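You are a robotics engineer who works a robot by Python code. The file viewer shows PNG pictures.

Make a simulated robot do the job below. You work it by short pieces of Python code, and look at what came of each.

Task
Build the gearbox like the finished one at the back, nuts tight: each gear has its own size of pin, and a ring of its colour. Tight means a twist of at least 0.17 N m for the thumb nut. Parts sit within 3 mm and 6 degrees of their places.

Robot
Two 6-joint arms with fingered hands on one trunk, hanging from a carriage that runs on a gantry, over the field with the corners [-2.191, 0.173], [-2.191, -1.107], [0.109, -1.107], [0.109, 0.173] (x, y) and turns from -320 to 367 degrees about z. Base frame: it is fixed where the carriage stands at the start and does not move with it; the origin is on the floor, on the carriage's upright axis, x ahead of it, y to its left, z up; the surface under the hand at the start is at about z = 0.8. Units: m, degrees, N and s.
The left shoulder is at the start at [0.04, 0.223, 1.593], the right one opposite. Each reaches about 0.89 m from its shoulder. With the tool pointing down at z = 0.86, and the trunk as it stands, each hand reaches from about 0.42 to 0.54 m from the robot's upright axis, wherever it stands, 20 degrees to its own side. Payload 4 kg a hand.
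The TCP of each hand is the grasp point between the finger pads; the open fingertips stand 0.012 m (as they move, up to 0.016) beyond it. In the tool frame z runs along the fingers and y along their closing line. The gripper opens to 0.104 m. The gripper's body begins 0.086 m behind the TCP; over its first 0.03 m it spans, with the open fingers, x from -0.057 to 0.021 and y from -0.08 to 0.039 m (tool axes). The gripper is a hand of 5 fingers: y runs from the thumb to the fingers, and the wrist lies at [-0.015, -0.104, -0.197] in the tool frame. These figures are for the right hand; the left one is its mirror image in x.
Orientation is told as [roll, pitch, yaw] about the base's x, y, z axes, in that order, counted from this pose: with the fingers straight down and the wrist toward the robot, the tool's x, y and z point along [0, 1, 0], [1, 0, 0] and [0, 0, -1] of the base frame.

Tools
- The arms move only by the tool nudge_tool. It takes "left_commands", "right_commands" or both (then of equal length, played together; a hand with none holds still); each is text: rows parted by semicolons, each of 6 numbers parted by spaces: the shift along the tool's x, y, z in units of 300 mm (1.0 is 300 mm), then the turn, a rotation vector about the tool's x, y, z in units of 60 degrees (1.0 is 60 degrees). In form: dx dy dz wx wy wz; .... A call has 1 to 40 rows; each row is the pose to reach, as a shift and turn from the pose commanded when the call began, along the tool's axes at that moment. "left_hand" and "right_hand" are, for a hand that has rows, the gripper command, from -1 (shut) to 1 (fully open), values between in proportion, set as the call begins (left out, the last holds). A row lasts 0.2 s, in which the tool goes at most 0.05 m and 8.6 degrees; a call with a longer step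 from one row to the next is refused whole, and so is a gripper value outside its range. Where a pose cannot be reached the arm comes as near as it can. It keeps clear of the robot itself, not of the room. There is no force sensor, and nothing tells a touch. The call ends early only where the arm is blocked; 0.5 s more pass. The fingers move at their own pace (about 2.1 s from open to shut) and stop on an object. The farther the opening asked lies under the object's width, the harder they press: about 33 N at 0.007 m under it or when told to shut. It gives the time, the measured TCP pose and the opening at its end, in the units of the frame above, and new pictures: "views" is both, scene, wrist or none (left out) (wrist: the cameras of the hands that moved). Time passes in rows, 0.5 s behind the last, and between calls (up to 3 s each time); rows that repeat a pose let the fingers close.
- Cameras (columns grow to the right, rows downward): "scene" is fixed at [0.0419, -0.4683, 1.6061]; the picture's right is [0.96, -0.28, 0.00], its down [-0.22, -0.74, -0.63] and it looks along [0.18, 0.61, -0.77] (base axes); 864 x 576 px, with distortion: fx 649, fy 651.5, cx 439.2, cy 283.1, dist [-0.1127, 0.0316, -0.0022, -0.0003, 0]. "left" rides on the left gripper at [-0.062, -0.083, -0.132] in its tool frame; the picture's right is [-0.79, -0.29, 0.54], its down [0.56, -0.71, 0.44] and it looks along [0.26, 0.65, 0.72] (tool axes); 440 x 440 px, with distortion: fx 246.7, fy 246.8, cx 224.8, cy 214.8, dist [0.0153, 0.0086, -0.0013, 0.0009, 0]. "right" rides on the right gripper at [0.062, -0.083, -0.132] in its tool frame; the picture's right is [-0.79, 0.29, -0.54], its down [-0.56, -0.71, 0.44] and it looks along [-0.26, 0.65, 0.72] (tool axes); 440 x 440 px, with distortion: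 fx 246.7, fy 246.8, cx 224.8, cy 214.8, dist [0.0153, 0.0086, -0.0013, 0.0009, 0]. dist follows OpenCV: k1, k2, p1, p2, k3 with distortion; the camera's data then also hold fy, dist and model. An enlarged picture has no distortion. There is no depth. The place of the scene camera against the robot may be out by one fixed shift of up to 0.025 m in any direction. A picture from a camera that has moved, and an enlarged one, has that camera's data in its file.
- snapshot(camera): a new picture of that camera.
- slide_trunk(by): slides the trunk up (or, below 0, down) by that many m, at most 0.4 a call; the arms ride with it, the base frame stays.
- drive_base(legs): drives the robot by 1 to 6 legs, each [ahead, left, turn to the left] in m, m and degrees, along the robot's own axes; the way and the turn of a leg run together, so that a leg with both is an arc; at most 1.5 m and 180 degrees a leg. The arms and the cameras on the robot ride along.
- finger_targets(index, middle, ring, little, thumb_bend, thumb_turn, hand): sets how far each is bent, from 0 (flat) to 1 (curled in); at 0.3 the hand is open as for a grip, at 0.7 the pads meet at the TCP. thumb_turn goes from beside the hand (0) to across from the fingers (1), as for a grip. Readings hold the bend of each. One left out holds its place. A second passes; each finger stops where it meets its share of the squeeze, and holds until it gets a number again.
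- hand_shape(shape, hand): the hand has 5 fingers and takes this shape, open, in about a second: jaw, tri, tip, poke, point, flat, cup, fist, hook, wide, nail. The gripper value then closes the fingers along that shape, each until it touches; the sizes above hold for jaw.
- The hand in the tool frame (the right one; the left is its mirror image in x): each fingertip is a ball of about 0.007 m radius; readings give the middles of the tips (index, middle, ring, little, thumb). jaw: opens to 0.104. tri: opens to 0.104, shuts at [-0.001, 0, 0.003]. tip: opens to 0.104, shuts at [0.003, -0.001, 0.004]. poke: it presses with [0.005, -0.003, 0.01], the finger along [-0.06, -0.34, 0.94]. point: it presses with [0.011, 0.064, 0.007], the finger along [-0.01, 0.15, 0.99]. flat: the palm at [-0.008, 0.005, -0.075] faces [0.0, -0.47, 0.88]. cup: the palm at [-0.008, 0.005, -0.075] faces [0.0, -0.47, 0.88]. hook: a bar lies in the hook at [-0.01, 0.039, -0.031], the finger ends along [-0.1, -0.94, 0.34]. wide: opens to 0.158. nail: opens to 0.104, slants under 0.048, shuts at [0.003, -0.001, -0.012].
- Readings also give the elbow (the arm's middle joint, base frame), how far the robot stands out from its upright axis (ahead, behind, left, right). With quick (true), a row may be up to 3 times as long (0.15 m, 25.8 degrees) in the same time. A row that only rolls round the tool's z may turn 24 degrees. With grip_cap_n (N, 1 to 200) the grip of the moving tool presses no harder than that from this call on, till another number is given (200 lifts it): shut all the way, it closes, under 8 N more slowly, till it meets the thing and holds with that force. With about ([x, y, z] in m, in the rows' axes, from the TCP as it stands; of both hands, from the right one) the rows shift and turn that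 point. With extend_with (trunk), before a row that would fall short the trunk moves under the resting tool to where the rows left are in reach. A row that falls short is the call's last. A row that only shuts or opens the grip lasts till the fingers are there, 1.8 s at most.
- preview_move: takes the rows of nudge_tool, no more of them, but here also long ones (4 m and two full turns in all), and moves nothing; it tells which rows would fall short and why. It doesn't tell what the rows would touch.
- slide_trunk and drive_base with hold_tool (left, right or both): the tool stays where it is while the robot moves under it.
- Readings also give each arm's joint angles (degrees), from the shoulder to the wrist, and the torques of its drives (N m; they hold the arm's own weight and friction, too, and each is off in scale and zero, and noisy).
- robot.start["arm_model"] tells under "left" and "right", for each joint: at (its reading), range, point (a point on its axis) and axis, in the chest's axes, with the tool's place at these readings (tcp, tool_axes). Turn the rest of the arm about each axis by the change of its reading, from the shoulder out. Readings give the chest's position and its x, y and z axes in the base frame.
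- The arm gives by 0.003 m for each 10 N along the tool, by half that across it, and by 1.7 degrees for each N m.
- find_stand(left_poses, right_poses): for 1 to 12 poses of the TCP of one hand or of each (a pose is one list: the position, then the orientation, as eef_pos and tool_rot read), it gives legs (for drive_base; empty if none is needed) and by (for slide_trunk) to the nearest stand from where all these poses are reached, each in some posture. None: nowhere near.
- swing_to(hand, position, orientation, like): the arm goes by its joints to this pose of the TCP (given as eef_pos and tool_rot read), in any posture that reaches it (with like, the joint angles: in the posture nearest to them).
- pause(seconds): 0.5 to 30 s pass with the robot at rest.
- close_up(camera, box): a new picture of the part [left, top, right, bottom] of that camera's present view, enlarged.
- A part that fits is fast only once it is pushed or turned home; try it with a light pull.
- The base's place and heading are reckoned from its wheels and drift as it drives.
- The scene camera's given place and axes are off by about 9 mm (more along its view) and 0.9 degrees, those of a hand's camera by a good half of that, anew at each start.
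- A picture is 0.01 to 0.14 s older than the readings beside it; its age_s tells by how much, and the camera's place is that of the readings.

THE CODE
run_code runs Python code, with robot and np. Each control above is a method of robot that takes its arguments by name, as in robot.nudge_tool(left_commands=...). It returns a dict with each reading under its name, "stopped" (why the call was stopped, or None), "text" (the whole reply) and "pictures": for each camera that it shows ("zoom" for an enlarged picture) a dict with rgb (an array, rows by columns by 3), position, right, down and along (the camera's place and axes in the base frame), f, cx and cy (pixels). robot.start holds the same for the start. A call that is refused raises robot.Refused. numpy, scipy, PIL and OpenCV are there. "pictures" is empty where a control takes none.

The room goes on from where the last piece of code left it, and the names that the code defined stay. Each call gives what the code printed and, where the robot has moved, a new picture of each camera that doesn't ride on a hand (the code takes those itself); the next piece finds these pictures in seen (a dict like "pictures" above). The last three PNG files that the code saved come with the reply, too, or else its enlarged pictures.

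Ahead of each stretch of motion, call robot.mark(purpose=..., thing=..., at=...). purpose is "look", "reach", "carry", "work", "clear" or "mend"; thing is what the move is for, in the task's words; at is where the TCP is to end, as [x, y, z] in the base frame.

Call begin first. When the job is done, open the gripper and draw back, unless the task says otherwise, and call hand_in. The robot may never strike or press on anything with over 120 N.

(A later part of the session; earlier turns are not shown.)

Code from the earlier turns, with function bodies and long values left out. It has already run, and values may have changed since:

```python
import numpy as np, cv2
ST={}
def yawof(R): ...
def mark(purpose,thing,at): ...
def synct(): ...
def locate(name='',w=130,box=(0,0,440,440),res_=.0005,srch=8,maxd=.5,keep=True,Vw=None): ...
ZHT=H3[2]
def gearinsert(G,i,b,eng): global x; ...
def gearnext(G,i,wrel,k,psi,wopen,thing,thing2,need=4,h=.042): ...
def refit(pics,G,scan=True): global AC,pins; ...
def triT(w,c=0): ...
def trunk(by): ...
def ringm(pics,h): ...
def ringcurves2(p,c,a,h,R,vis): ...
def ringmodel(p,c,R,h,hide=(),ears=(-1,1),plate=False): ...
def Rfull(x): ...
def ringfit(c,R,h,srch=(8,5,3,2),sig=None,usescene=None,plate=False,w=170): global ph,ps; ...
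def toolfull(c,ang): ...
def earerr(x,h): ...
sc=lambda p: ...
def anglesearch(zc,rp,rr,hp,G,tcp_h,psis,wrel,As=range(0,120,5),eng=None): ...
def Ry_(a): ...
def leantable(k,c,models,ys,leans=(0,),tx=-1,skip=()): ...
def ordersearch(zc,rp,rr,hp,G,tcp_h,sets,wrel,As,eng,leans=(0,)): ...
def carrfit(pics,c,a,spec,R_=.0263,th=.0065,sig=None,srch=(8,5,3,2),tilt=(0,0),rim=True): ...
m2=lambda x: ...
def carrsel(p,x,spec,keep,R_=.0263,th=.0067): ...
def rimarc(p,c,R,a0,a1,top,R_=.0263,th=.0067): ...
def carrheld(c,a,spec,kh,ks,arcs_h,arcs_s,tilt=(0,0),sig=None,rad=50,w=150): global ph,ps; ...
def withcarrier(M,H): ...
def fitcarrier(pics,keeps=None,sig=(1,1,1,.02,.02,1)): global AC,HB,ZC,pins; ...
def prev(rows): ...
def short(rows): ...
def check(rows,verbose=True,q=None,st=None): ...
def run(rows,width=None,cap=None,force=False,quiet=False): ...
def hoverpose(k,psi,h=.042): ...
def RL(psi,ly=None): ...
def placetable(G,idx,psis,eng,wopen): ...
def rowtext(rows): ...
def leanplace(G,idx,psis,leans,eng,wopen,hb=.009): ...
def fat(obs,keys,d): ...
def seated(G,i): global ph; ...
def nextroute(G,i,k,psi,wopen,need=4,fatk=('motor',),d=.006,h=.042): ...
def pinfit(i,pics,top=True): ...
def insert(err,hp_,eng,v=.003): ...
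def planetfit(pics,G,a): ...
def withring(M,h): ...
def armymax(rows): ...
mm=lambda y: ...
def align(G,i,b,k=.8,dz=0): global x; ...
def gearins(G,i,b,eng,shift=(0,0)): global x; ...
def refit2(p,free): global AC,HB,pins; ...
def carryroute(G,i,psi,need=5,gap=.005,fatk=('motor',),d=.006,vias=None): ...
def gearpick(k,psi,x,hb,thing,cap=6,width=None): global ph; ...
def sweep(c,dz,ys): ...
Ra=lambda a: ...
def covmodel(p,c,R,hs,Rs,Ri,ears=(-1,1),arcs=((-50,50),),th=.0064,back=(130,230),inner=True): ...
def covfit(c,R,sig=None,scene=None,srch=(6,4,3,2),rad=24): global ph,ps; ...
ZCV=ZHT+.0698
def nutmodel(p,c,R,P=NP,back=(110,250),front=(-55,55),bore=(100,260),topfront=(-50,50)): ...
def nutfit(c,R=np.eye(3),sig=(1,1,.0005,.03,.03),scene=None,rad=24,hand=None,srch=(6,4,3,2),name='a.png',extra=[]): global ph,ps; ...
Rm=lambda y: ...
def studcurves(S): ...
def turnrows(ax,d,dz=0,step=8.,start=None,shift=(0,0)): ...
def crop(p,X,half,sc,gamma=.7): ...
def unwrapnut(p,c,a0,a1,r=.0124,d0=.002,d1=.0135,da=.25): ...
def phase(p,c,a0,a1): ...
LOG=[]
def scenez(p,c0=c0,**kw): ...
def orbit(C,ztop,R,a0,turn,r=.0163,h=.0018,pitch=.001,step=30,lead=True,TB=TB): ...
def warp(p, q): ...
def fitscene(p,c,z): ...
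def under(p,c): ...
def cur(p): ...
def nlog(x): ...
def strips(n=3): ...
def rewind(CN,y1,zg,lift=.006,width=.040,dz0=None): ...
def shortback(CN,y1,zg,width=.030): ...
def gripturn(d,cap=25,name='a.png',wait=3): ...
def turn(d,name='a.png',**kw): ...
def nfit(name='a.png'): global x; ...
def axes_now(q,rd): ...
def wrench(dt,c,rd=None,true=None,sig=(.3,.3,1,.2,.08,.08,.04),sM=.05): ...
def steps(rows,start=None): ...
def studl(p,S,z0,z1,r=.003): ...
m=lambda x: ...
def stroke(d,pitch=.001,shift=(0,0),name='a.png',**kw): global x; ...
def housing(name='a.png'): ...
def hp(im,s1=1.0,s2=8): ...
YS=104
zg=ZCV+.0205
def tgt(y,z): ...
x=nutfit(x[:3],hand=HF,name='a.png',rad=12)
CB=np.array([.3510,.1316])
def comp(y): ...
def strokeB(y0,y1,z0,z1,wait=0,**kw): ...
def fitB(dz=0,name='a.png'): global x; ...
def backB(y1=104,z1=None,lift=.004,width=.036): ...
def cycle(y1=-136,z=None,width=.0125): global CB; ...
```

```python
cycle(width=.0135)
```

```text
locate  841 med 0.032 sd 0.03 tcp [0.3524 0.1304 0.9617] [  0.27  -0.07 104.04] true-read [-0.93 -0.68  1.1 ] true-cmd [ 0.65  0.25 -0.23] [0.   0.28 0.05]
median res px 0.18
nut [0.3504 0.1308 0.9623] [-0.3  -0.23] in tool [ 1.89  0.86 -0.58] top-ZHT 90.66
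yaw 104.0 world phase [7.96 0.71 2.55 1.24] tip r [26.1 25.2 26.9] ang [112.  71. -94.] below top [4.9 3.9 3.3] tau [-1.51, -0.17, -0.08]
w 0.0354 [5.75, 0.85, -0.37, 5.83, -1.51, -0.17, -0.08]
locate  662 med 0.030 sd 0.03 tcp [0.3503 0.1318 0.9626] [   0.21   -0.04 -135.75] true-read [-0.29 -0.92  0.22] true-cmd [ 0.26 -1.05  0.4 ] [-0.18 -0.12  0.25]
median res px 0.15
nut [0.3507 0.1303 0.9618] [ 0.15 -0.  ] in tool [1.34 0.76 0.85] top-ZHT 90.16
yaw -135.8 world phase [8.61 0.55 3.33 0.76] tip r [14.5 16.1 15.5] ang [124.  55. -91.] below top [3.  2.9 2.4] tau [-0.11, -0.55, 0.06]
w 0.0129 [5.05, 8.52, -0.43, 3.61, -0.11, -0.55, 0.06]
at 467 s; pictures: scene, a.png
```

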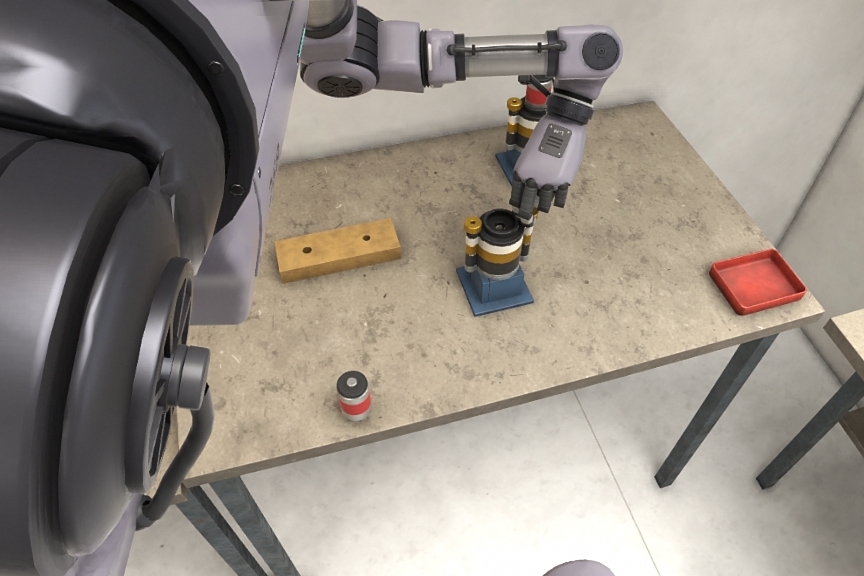

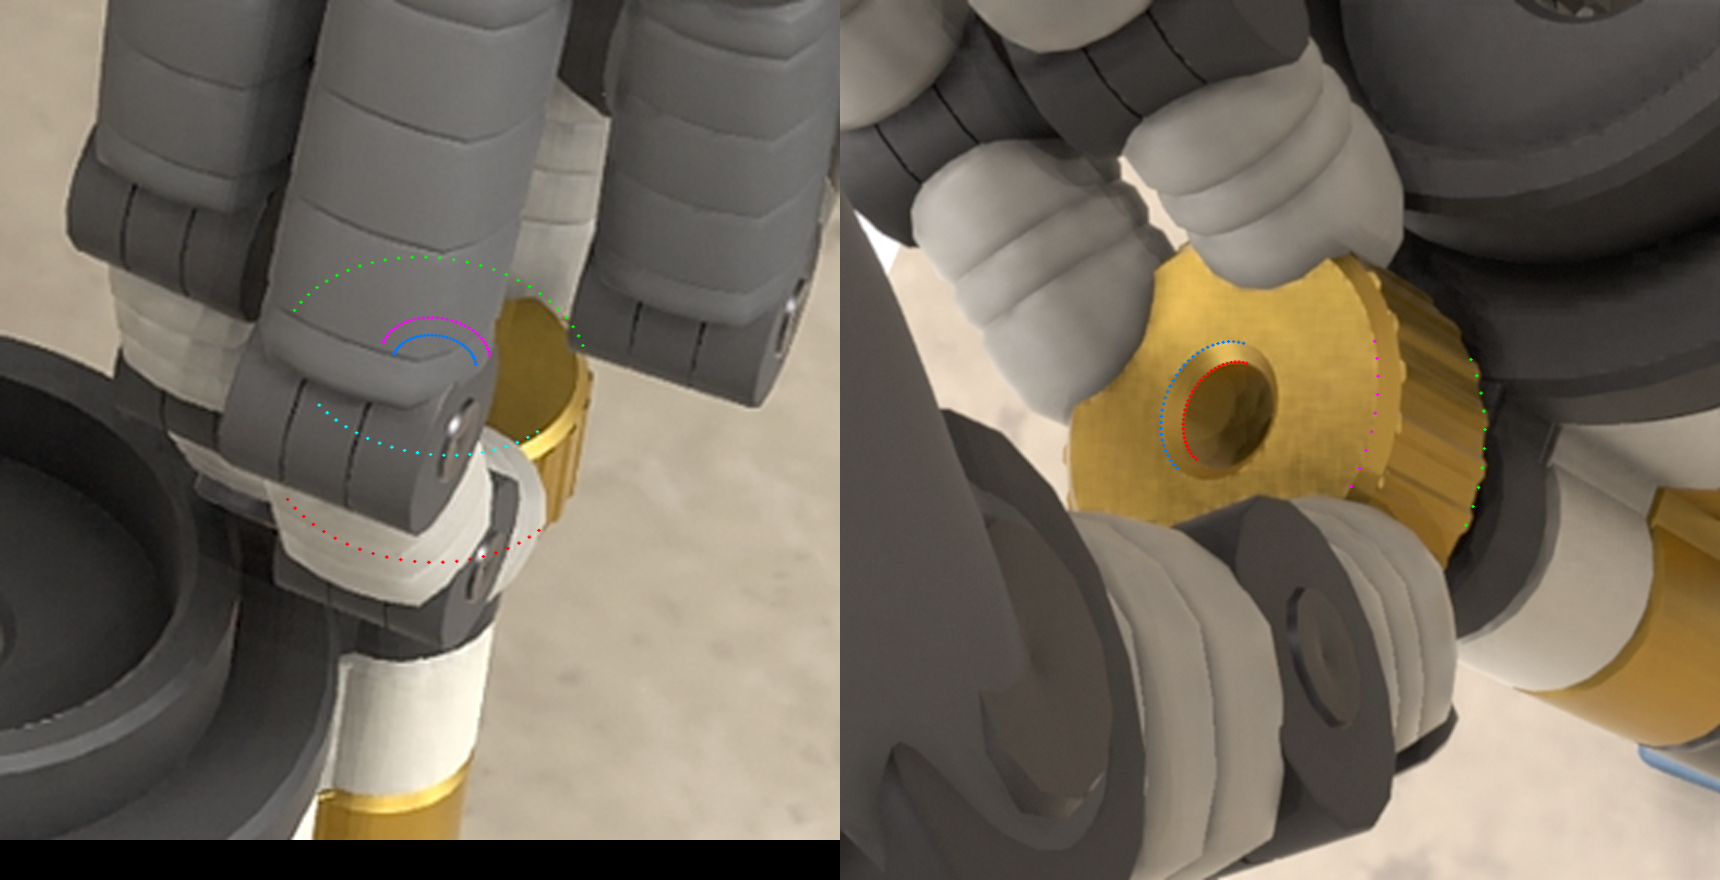

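```python
zg=ZCV+.0199; cycle(y1=-134,width=.0125)
```

```text
locate  843 med 0.032 sd 0.03 tcp [0.351  0.1305 0.961 ] [ -0.21  -0.12 104.06] true-read [-0.81 -1.39 -1.02] true-cmd [-0.59  0.47 -0.32] [ 0.17 -0.17  0.06]
median res px 0.17
nut [0.3507 0.1319 0.9617] [-0.36 -0.33] in tool [-0.07  1.38 -0.74] top-ZHT 90.12
yaw 104.1 world phase [3.24 0.84 4.45 1.09] tip r [24.  25.6 28.4] ang [109.  66. -90.] below top [4.7 5.  4.4] tau [-1.58, -0.33, -0.12]
w 0.036 [6.24, 1.84, -0.53, 5.39, -1.58, -0.33, -0.12]
locate  653 med 0.033 sd 0.04 tcp [0.3514 0.1326 0.9628] [   0.11   -0.13 -134.01] true-read [ 0.01 -1.79  0.12] true-cmd [ 1.3  -0.78  1.19] [-0.17  0.01 -0.01]
median res px 0.11
nut [0.3508 0.1304 0.961 ] [ 0.27 -0.03] in tool [1.06 1.96 1.8 ] top-ZHT 89.39
yaw -134.0 world phase [2.48 1.28 0.79 0.66] tip r [14.7 15.3 15.5] ang [124.  56. -94.] below top [ 1.5  2.4 -0.8] tau [-0.23, -0.35, 0.01]
w 0.0142 [5.08, 9.17, -0.43, 3.95, -0.23, -0.35, 0.01]
at 482 s; pictures: scene, a.png
```

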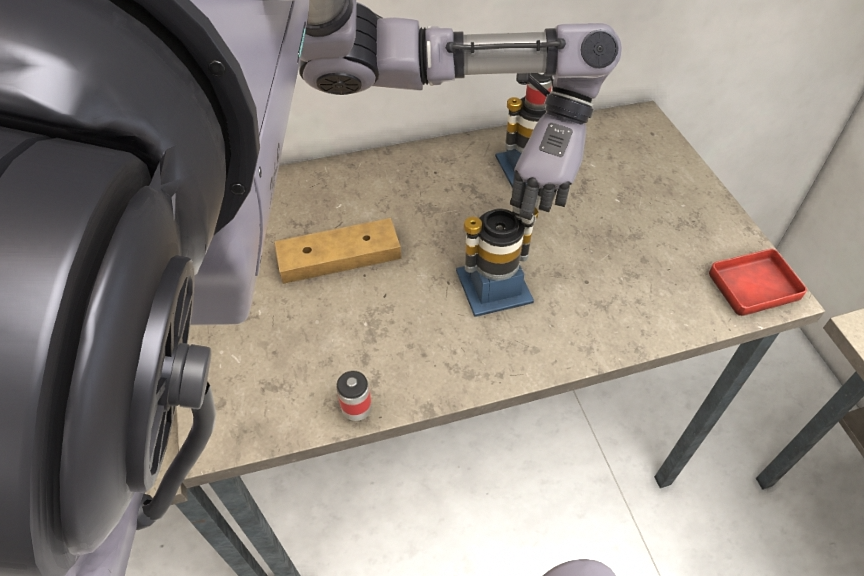

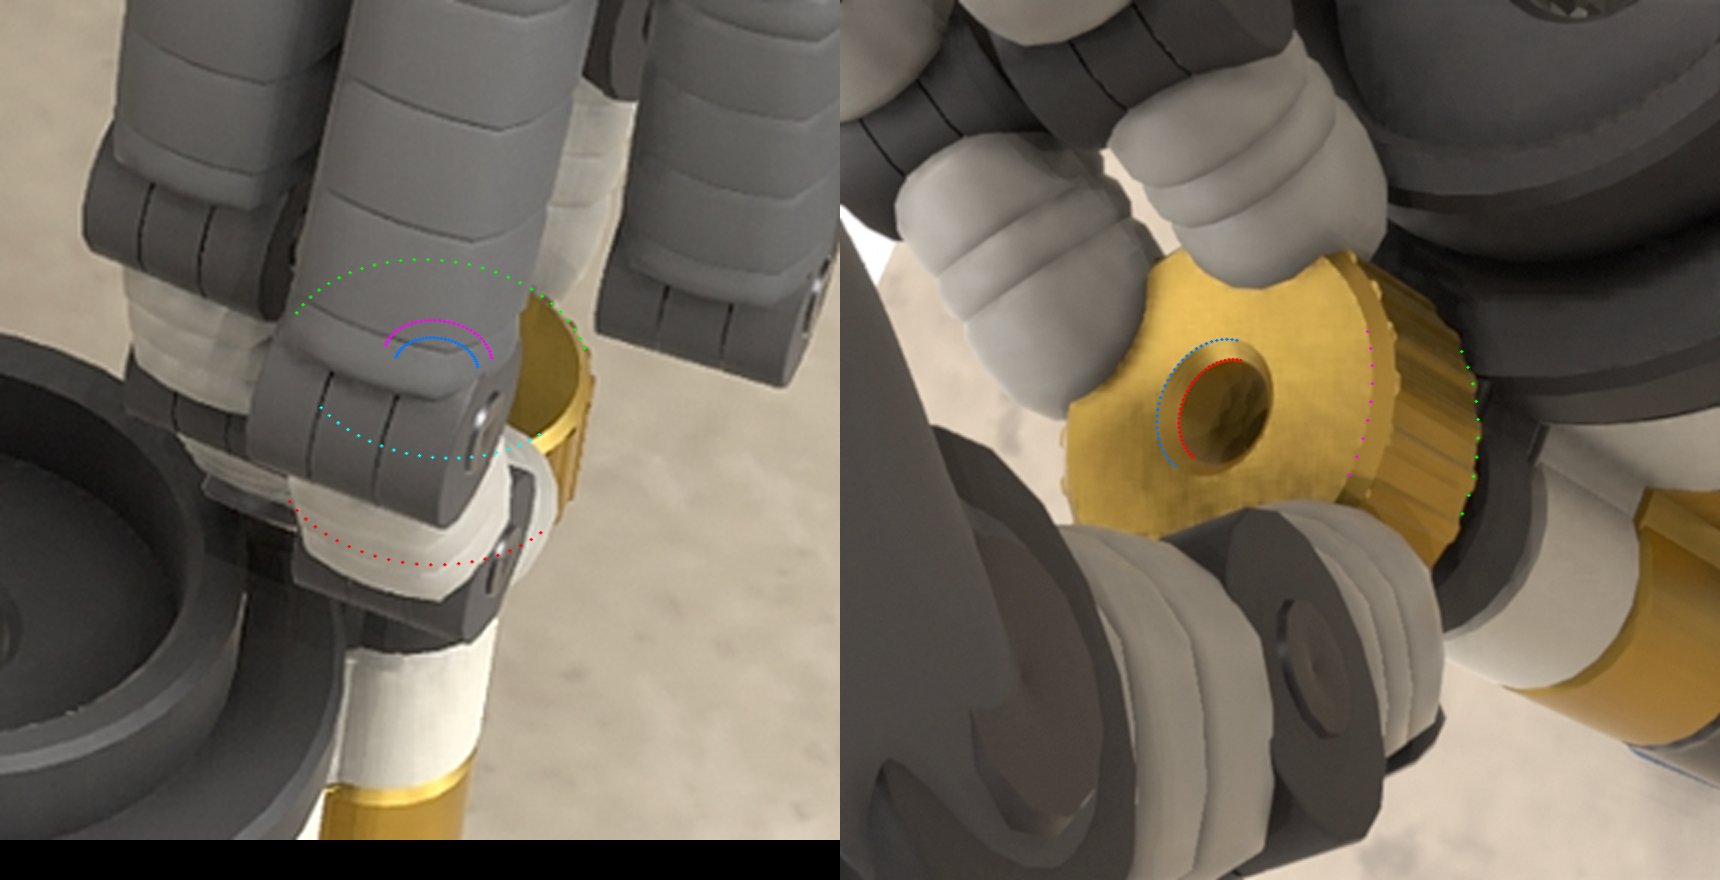

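```python
def cycle(y1=-136,z=None,width=.0125,dz=0):
    global CB
    backB(z1=z); fitB(0,None); CB=.5*(CB+x[:2]); off=ST['true'][1]-ST['cmd'][1]
    assert np.abs(off).max()<.003 and min(np.hypot(*(np.array(ST['rd']['left_fingertips'])[[0,1,4],:2].T)))>.022
    synct(); strokeB(104,y1,z,z+dz,wait=3,width=width,cap=20); fitB(-.0006)
cycle(y1=-130,z=ZCV+.0190,width=.0125)
```

```text
locate  805 med 0.035 sd 0.03 tcp [0.3515 0.13   0.9612] [  0.07   0.14 103.82] true-read [-0.   -0.9   1.28] true-cmd [-0.06 -0.56  0.75] [-0.15  0.03 -0.18]
median res px 0.15
nut [0.3504 0.1307 0.961 ] [-0.45 -0.11] in tool [0.95 0.99 0.17] top-ZHT 89.38
yaw 103.8 world phase [8.87 0.73 3.57 1.21] tip r [25.3 26.5 27.3] ang [110.  70. -92.] below top [3.2 3.7 3. ] tau [-1.57, -0.32, -0.09]
w 0.0361 [6.48, 1.92, -0.44, 5.6, -1.57, -0.32, -0.09]
locate  661 med 0.044 sd 0.04 tcp [0.3508 0.132  0.9616] [   0.29   -0.23 -129.63] true-read [ 0.36 -1.58  0.97] true-cmd [ 0.96 -1.1   1.15] [-0.36 -0.07  0.37]
median res px 0.14
nut [0.3504 0.1308 0.9603] [ 0.09 -0.16] in tool [0.43 1.19 1.29] top-ZHT 88.67
yaw -129.6 world phase [6.34 1.82 2.93 0.3 ] tip r [14.9 15.6 15. ] ang [121.  48. -91.] below top [3.1 2.9 1.5] tau [-0.2, -0.39, 0.06]
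w 0.0115 [4.0, 8.61, -0.45, 2.78, -0.2, -0.39, 0.06]
at 498 s; pictures: scene, a.png
```

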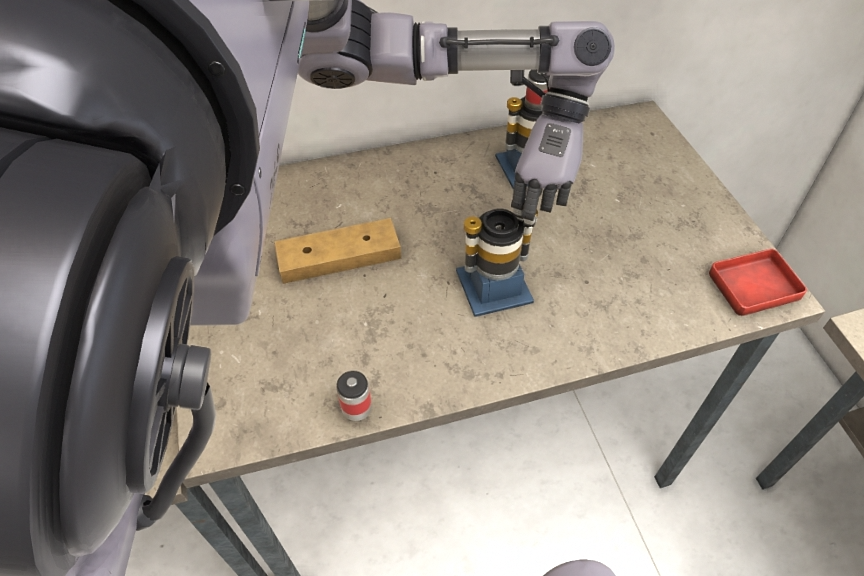

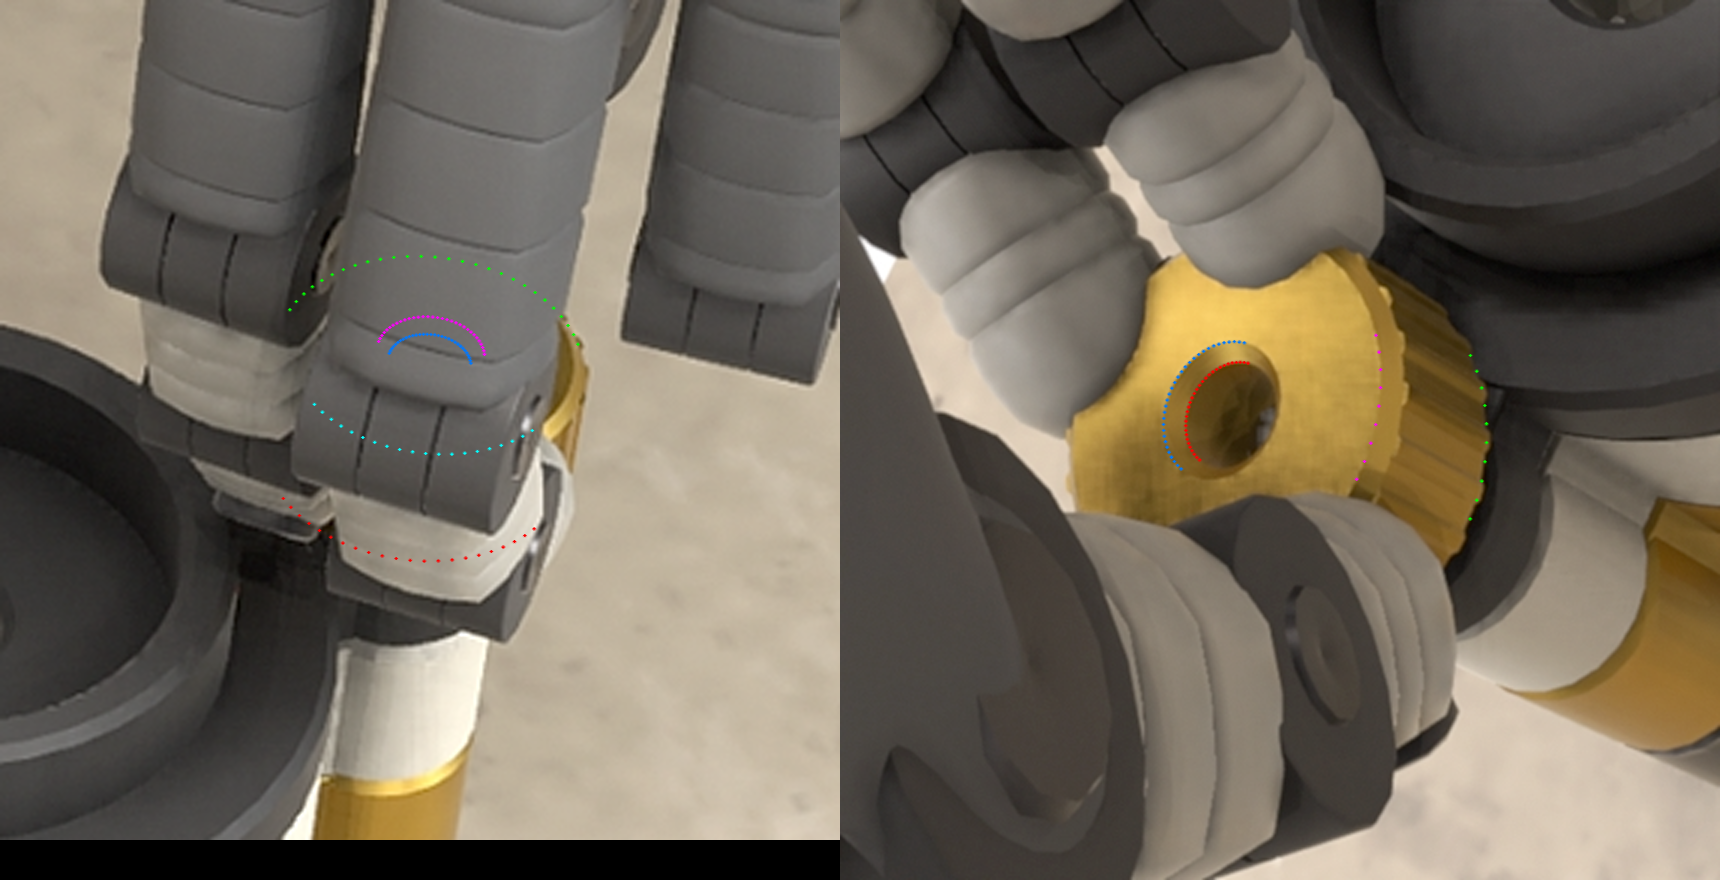

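```python
cycle(y1=-46,z=ZCV+.0186,width=.0125); strips(2)
```

```text
locate  852 med 0.030 sd 0.03 tcp [0.3517 0.1306 0.9593] [  0.11  -0.03 104.44] true-read [-0.18 -0.45 -0.22] true-cmd [ 0.23  0.38 -0.68] [0.   0.11 0.44]
median res px 0.19
nut [0.3501 0.1316 0.9603] [-0.44 -0.05] in tool [ 1.26  1.35 -0.98] top-ZHT 88.71
yaw 104.4 world phase [0.64 0.93 1.77 1.04] tip r [25.  25.5 28. ] ang [112.  72. -94.] below top [5.4 4.7 4.7] tau [-1.63, -0.28, -0.12]
w 0.0369 [6.15, 1.88, -0.37, 5.58, -1.63, -0.28, -0.12]
locate  440 med 0.027 sd 0.06 tcp [0.3503 0.1308 0.9608] [  0.33  -0.27 -46.17] true-read [-0.19  0.15 -0.11] true-cmd [ 1.67 -1.24  0.84] [ 0.03 -0.43 -0.17]
median res px 0.09
nut [0.3507 0.1312 0.9597] [-0.15 -0.02] in tool [0.59 0.04 1.18] top-ZHT 88.06
yaw -46.2 world phase [9.13 2.09 6.17 1.62] tip r [15.  15.9 14.7] ang [120.  55. -93.] below top [3.  2.6 0.7] tau [-0.78, 0.45, -0.08]
w 0.0139 [0.88, 8.14, -0.44, 4.32, -0.78, 0.45, -0.08]
at 511 s; pictures: scene, a.png, b.png
```

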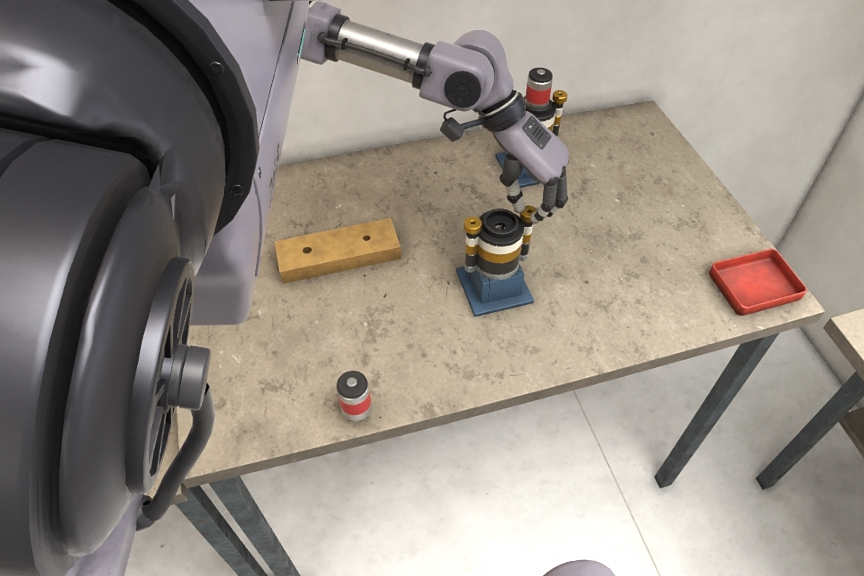

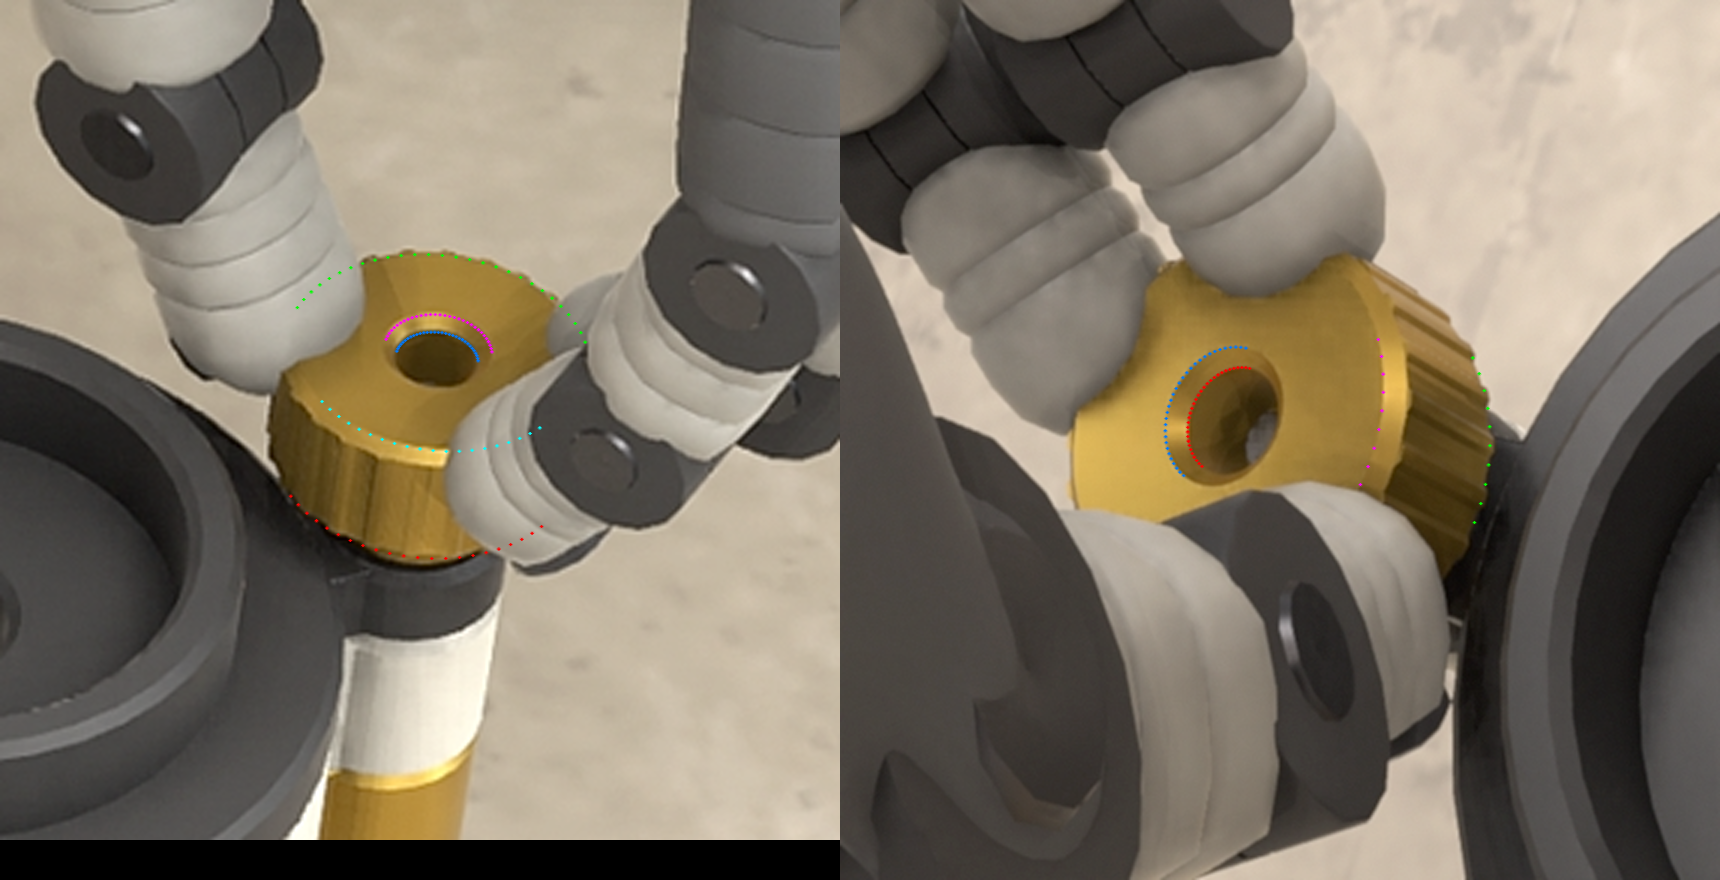

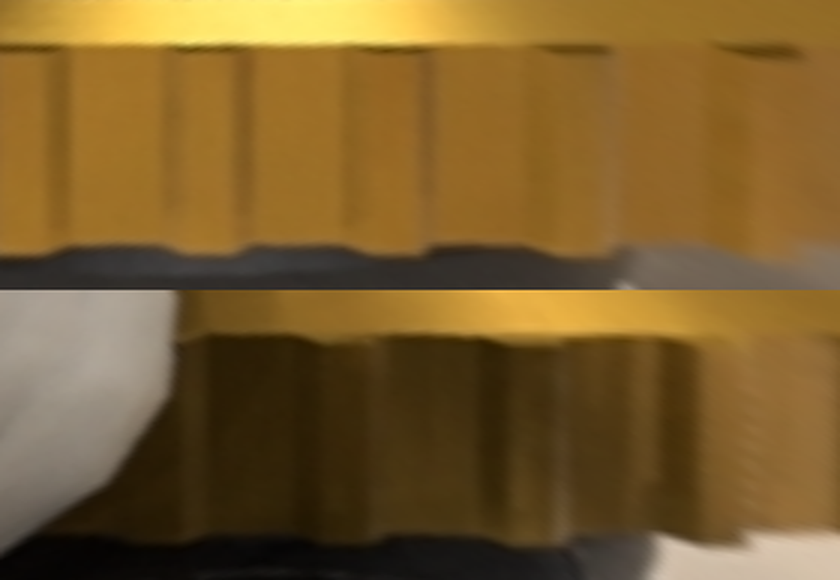

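```python
strokeB(-46,-128.5,ZCV+.0186,ZCV+.0182); fitB(0); strips(2)
```

```text
locate  581 med 0.034 sd 0.04 tcp [0.3518 0.1307 0.9606] [   0.39   -0.35 -128.37] true-read [ 0.22 -1.68  1.66] true-cmd [ 2.16 -2.68  1.  ] [-0.52 -0.08  0.13]
median res px 0.08
nut [0.3506 0.1311 0.9597] [0.01 0.02] in tool [-1.25  0.37  0.94] top-ZHT 88.06
yaw -128.4 world phase [4.53 1.91 6.67 0.83] tip r [13.8 16.8 13.1] ang [114.  49. -90.] below top [3.3 2.9 1.1] tau [-0.74, -1.13, 0.0]
w 0.0139 [4.41, 9.93, -0.41, 3.41, -0.74, -1.13, 0.0]
at 514 s; pictures: scene, a.png, b.png
```

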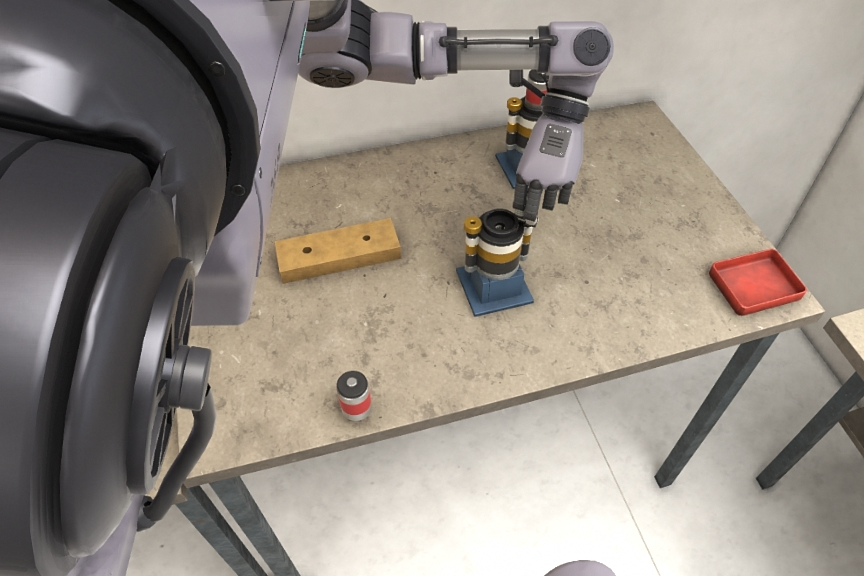

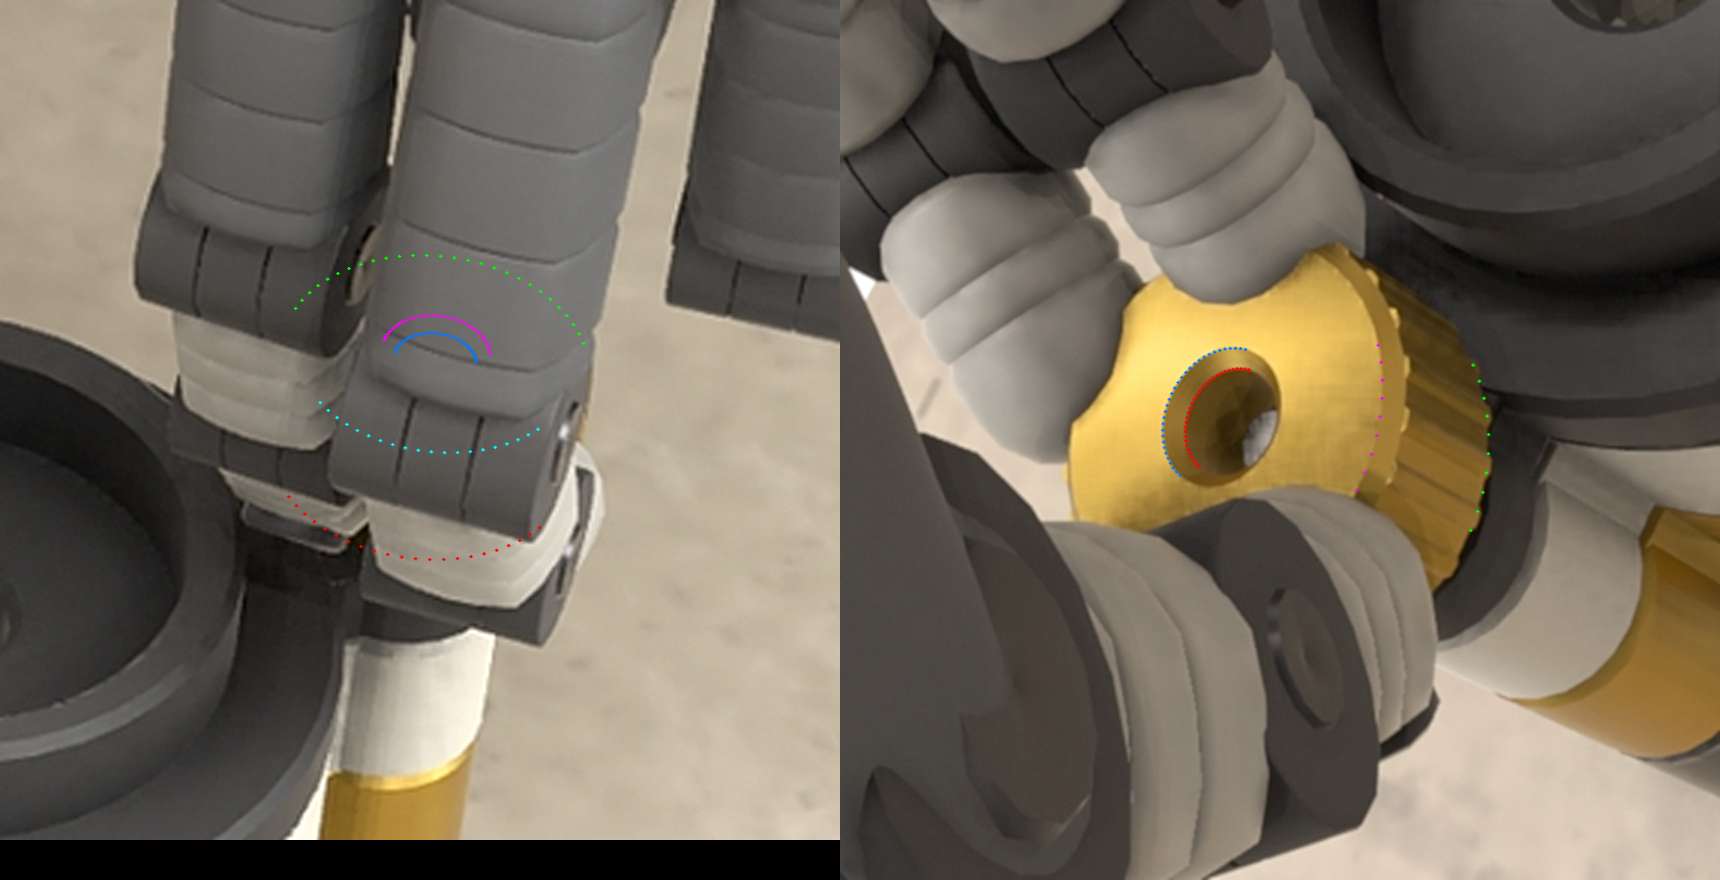

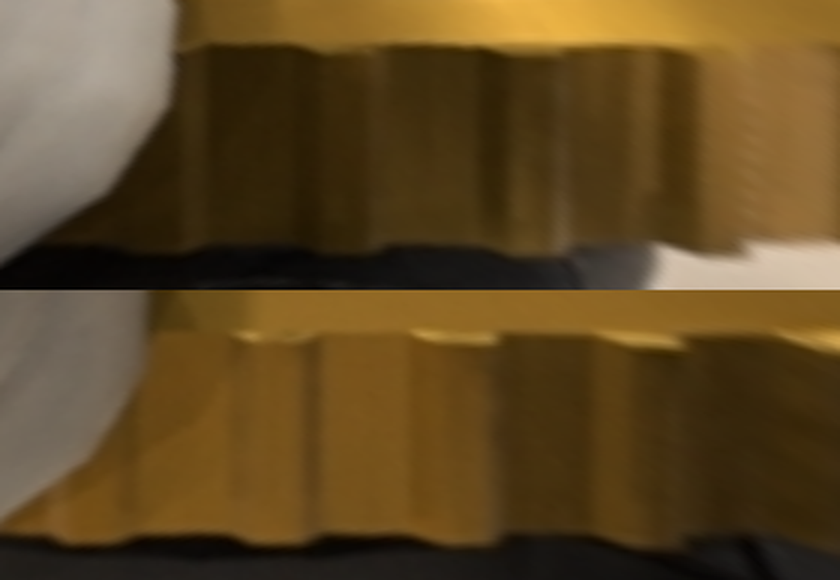

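```python
CB=np.array([.3506,.1311]); zl=.9570; CT=np.array([.0005,.0005,0])
def lowback(y1=-50,zup=.9635,width=.030):
    R0,t0=ST['cmd']; y0=yawof(R0); n=int(np.ceil((y1-y0)/8.3))+1; w=np.ones(n); w[[0,-1]]=.5; s=np.cumsum(w)/w.sum()
    rows=[(R0,np.r_[t0[:2],t0[2]+(zup-t0[2])*u]) for u in (.6,1)]
    for u in s:
        y=y0+(y1-y0)*u; R,p=tgt(y,np.interp(u,[0,.4,1],[zup,zup,zl])); rows.append((R,p+cof))
    mark('reach','thumb nut',rows[-1][1]); run(rows,width=width,cap=200,quiet=True); locate('',keep=False)
cof=np.array([-.0008,.0007,0]); lowback(); zseat=ZHT+.0882; nfit(); tq0=np.array(ST['rd']['left_joint torques']); print(tq0)
```

```text
locate  391 med 0.026 sd 0.07 tcp [0.3502 0.131  0.9576] [  0.04  -0.43 -50.05] true-read [ 0.36 -0.12 -0.01] true-cmd [ 1.13 -0.9   0.64] [-0.31 -0.31 -0.05]
median res px 0.07
nut [0.3503 0.1309 0.9598] [ 0.   -0.01] in tool [ 0.05  0.12 -2.16] top-ZHT 88.20
yaw -50.1 world phase [11.71  3.18  1.4   1.58] tip r [23.2 24.3 22.9] ang [107.  66. -92.] below top [5.8 6.8 5.4] tau [-0.79, 0.56, -0.05]
[ 1.7   8.81 -0.42  5.04 -0.79  0.56 -0.05]
at 517 s; pictures: scene, a.png
```

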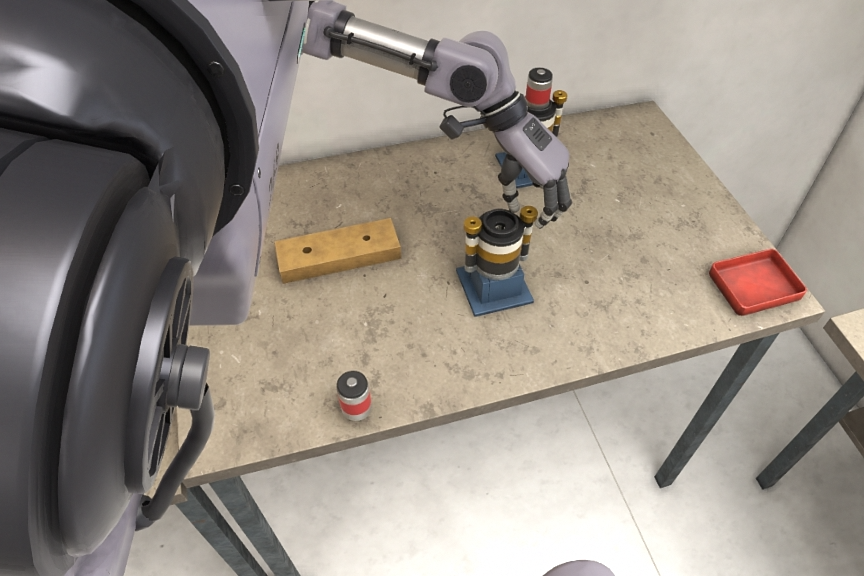

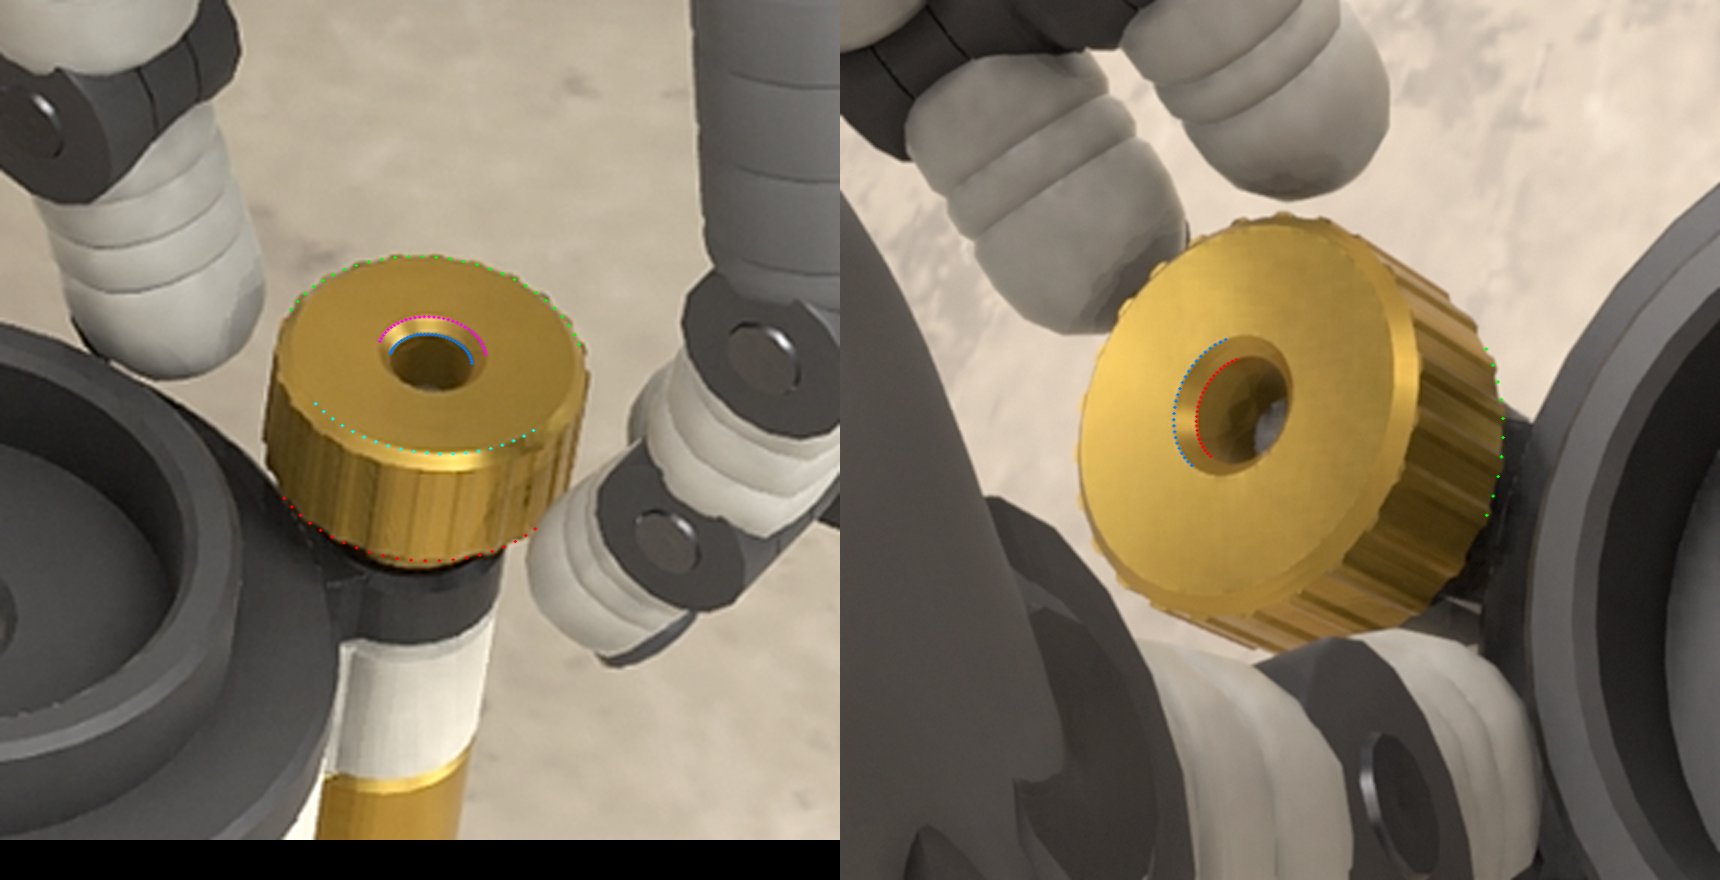

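```python
synct(); CB=x[:2].copy(); cof=np.zeros(3); LOG[-1]['tq']=tq0
def lowturn(d,wait=0,**kw):
    R0,t0=ST['cmd']; y0=yawof(R0); n=int(np.ceil(abs(d)/8.))+1; w=np.ones(n); w[[0,-1]]=.5; s=np.r_[[0]*wait,np.cumsum(w)/w.sum()]
    rows=[(lambda R,p:(R,p+cof))(*tgt(y0+d*u,zl)) for u in s]
    mark('work','thumb nut',rows[-1][1]); run(rows,quiet=True,**kw); locate('',keep=False); nfit(); strips(3); print(ST['rd']['left_joint torques'],ST['rd']['left_gripper_width'])
lowturn(-22.5,wait=3,width=.0105,cap=22)
```

```text
locate  487 med 0.029 sd 0.06 tcp [0.3492 0.1304 0.9562] [ -0.18   0.25 -72.33] true-read [-0.15 -1.66  0.57] true-cmd [-0.46 -0.87 -0.77] [0.19 0.24 0.22]
median res px 0.12
nut [0.3504 0.1309 0.9598] [ 0. -0.] in tool [ 1.19 -0.15 -3.57] top-ZHT 88.20
yaw -72.3 world phase [14.02  2.29  2.59  0.84] tip r [17.1 16.  16.9] ang [ 120.   59. -103.] below top [7.6 7.6 6.2] tau [-0.59, 0.51, -0.26]
[2.85, 11.22, -0.49, 4.25, -0.59, 0.51, -0.26] 0.0142
at 519 s; pictures: scene, a.png, b.png
```

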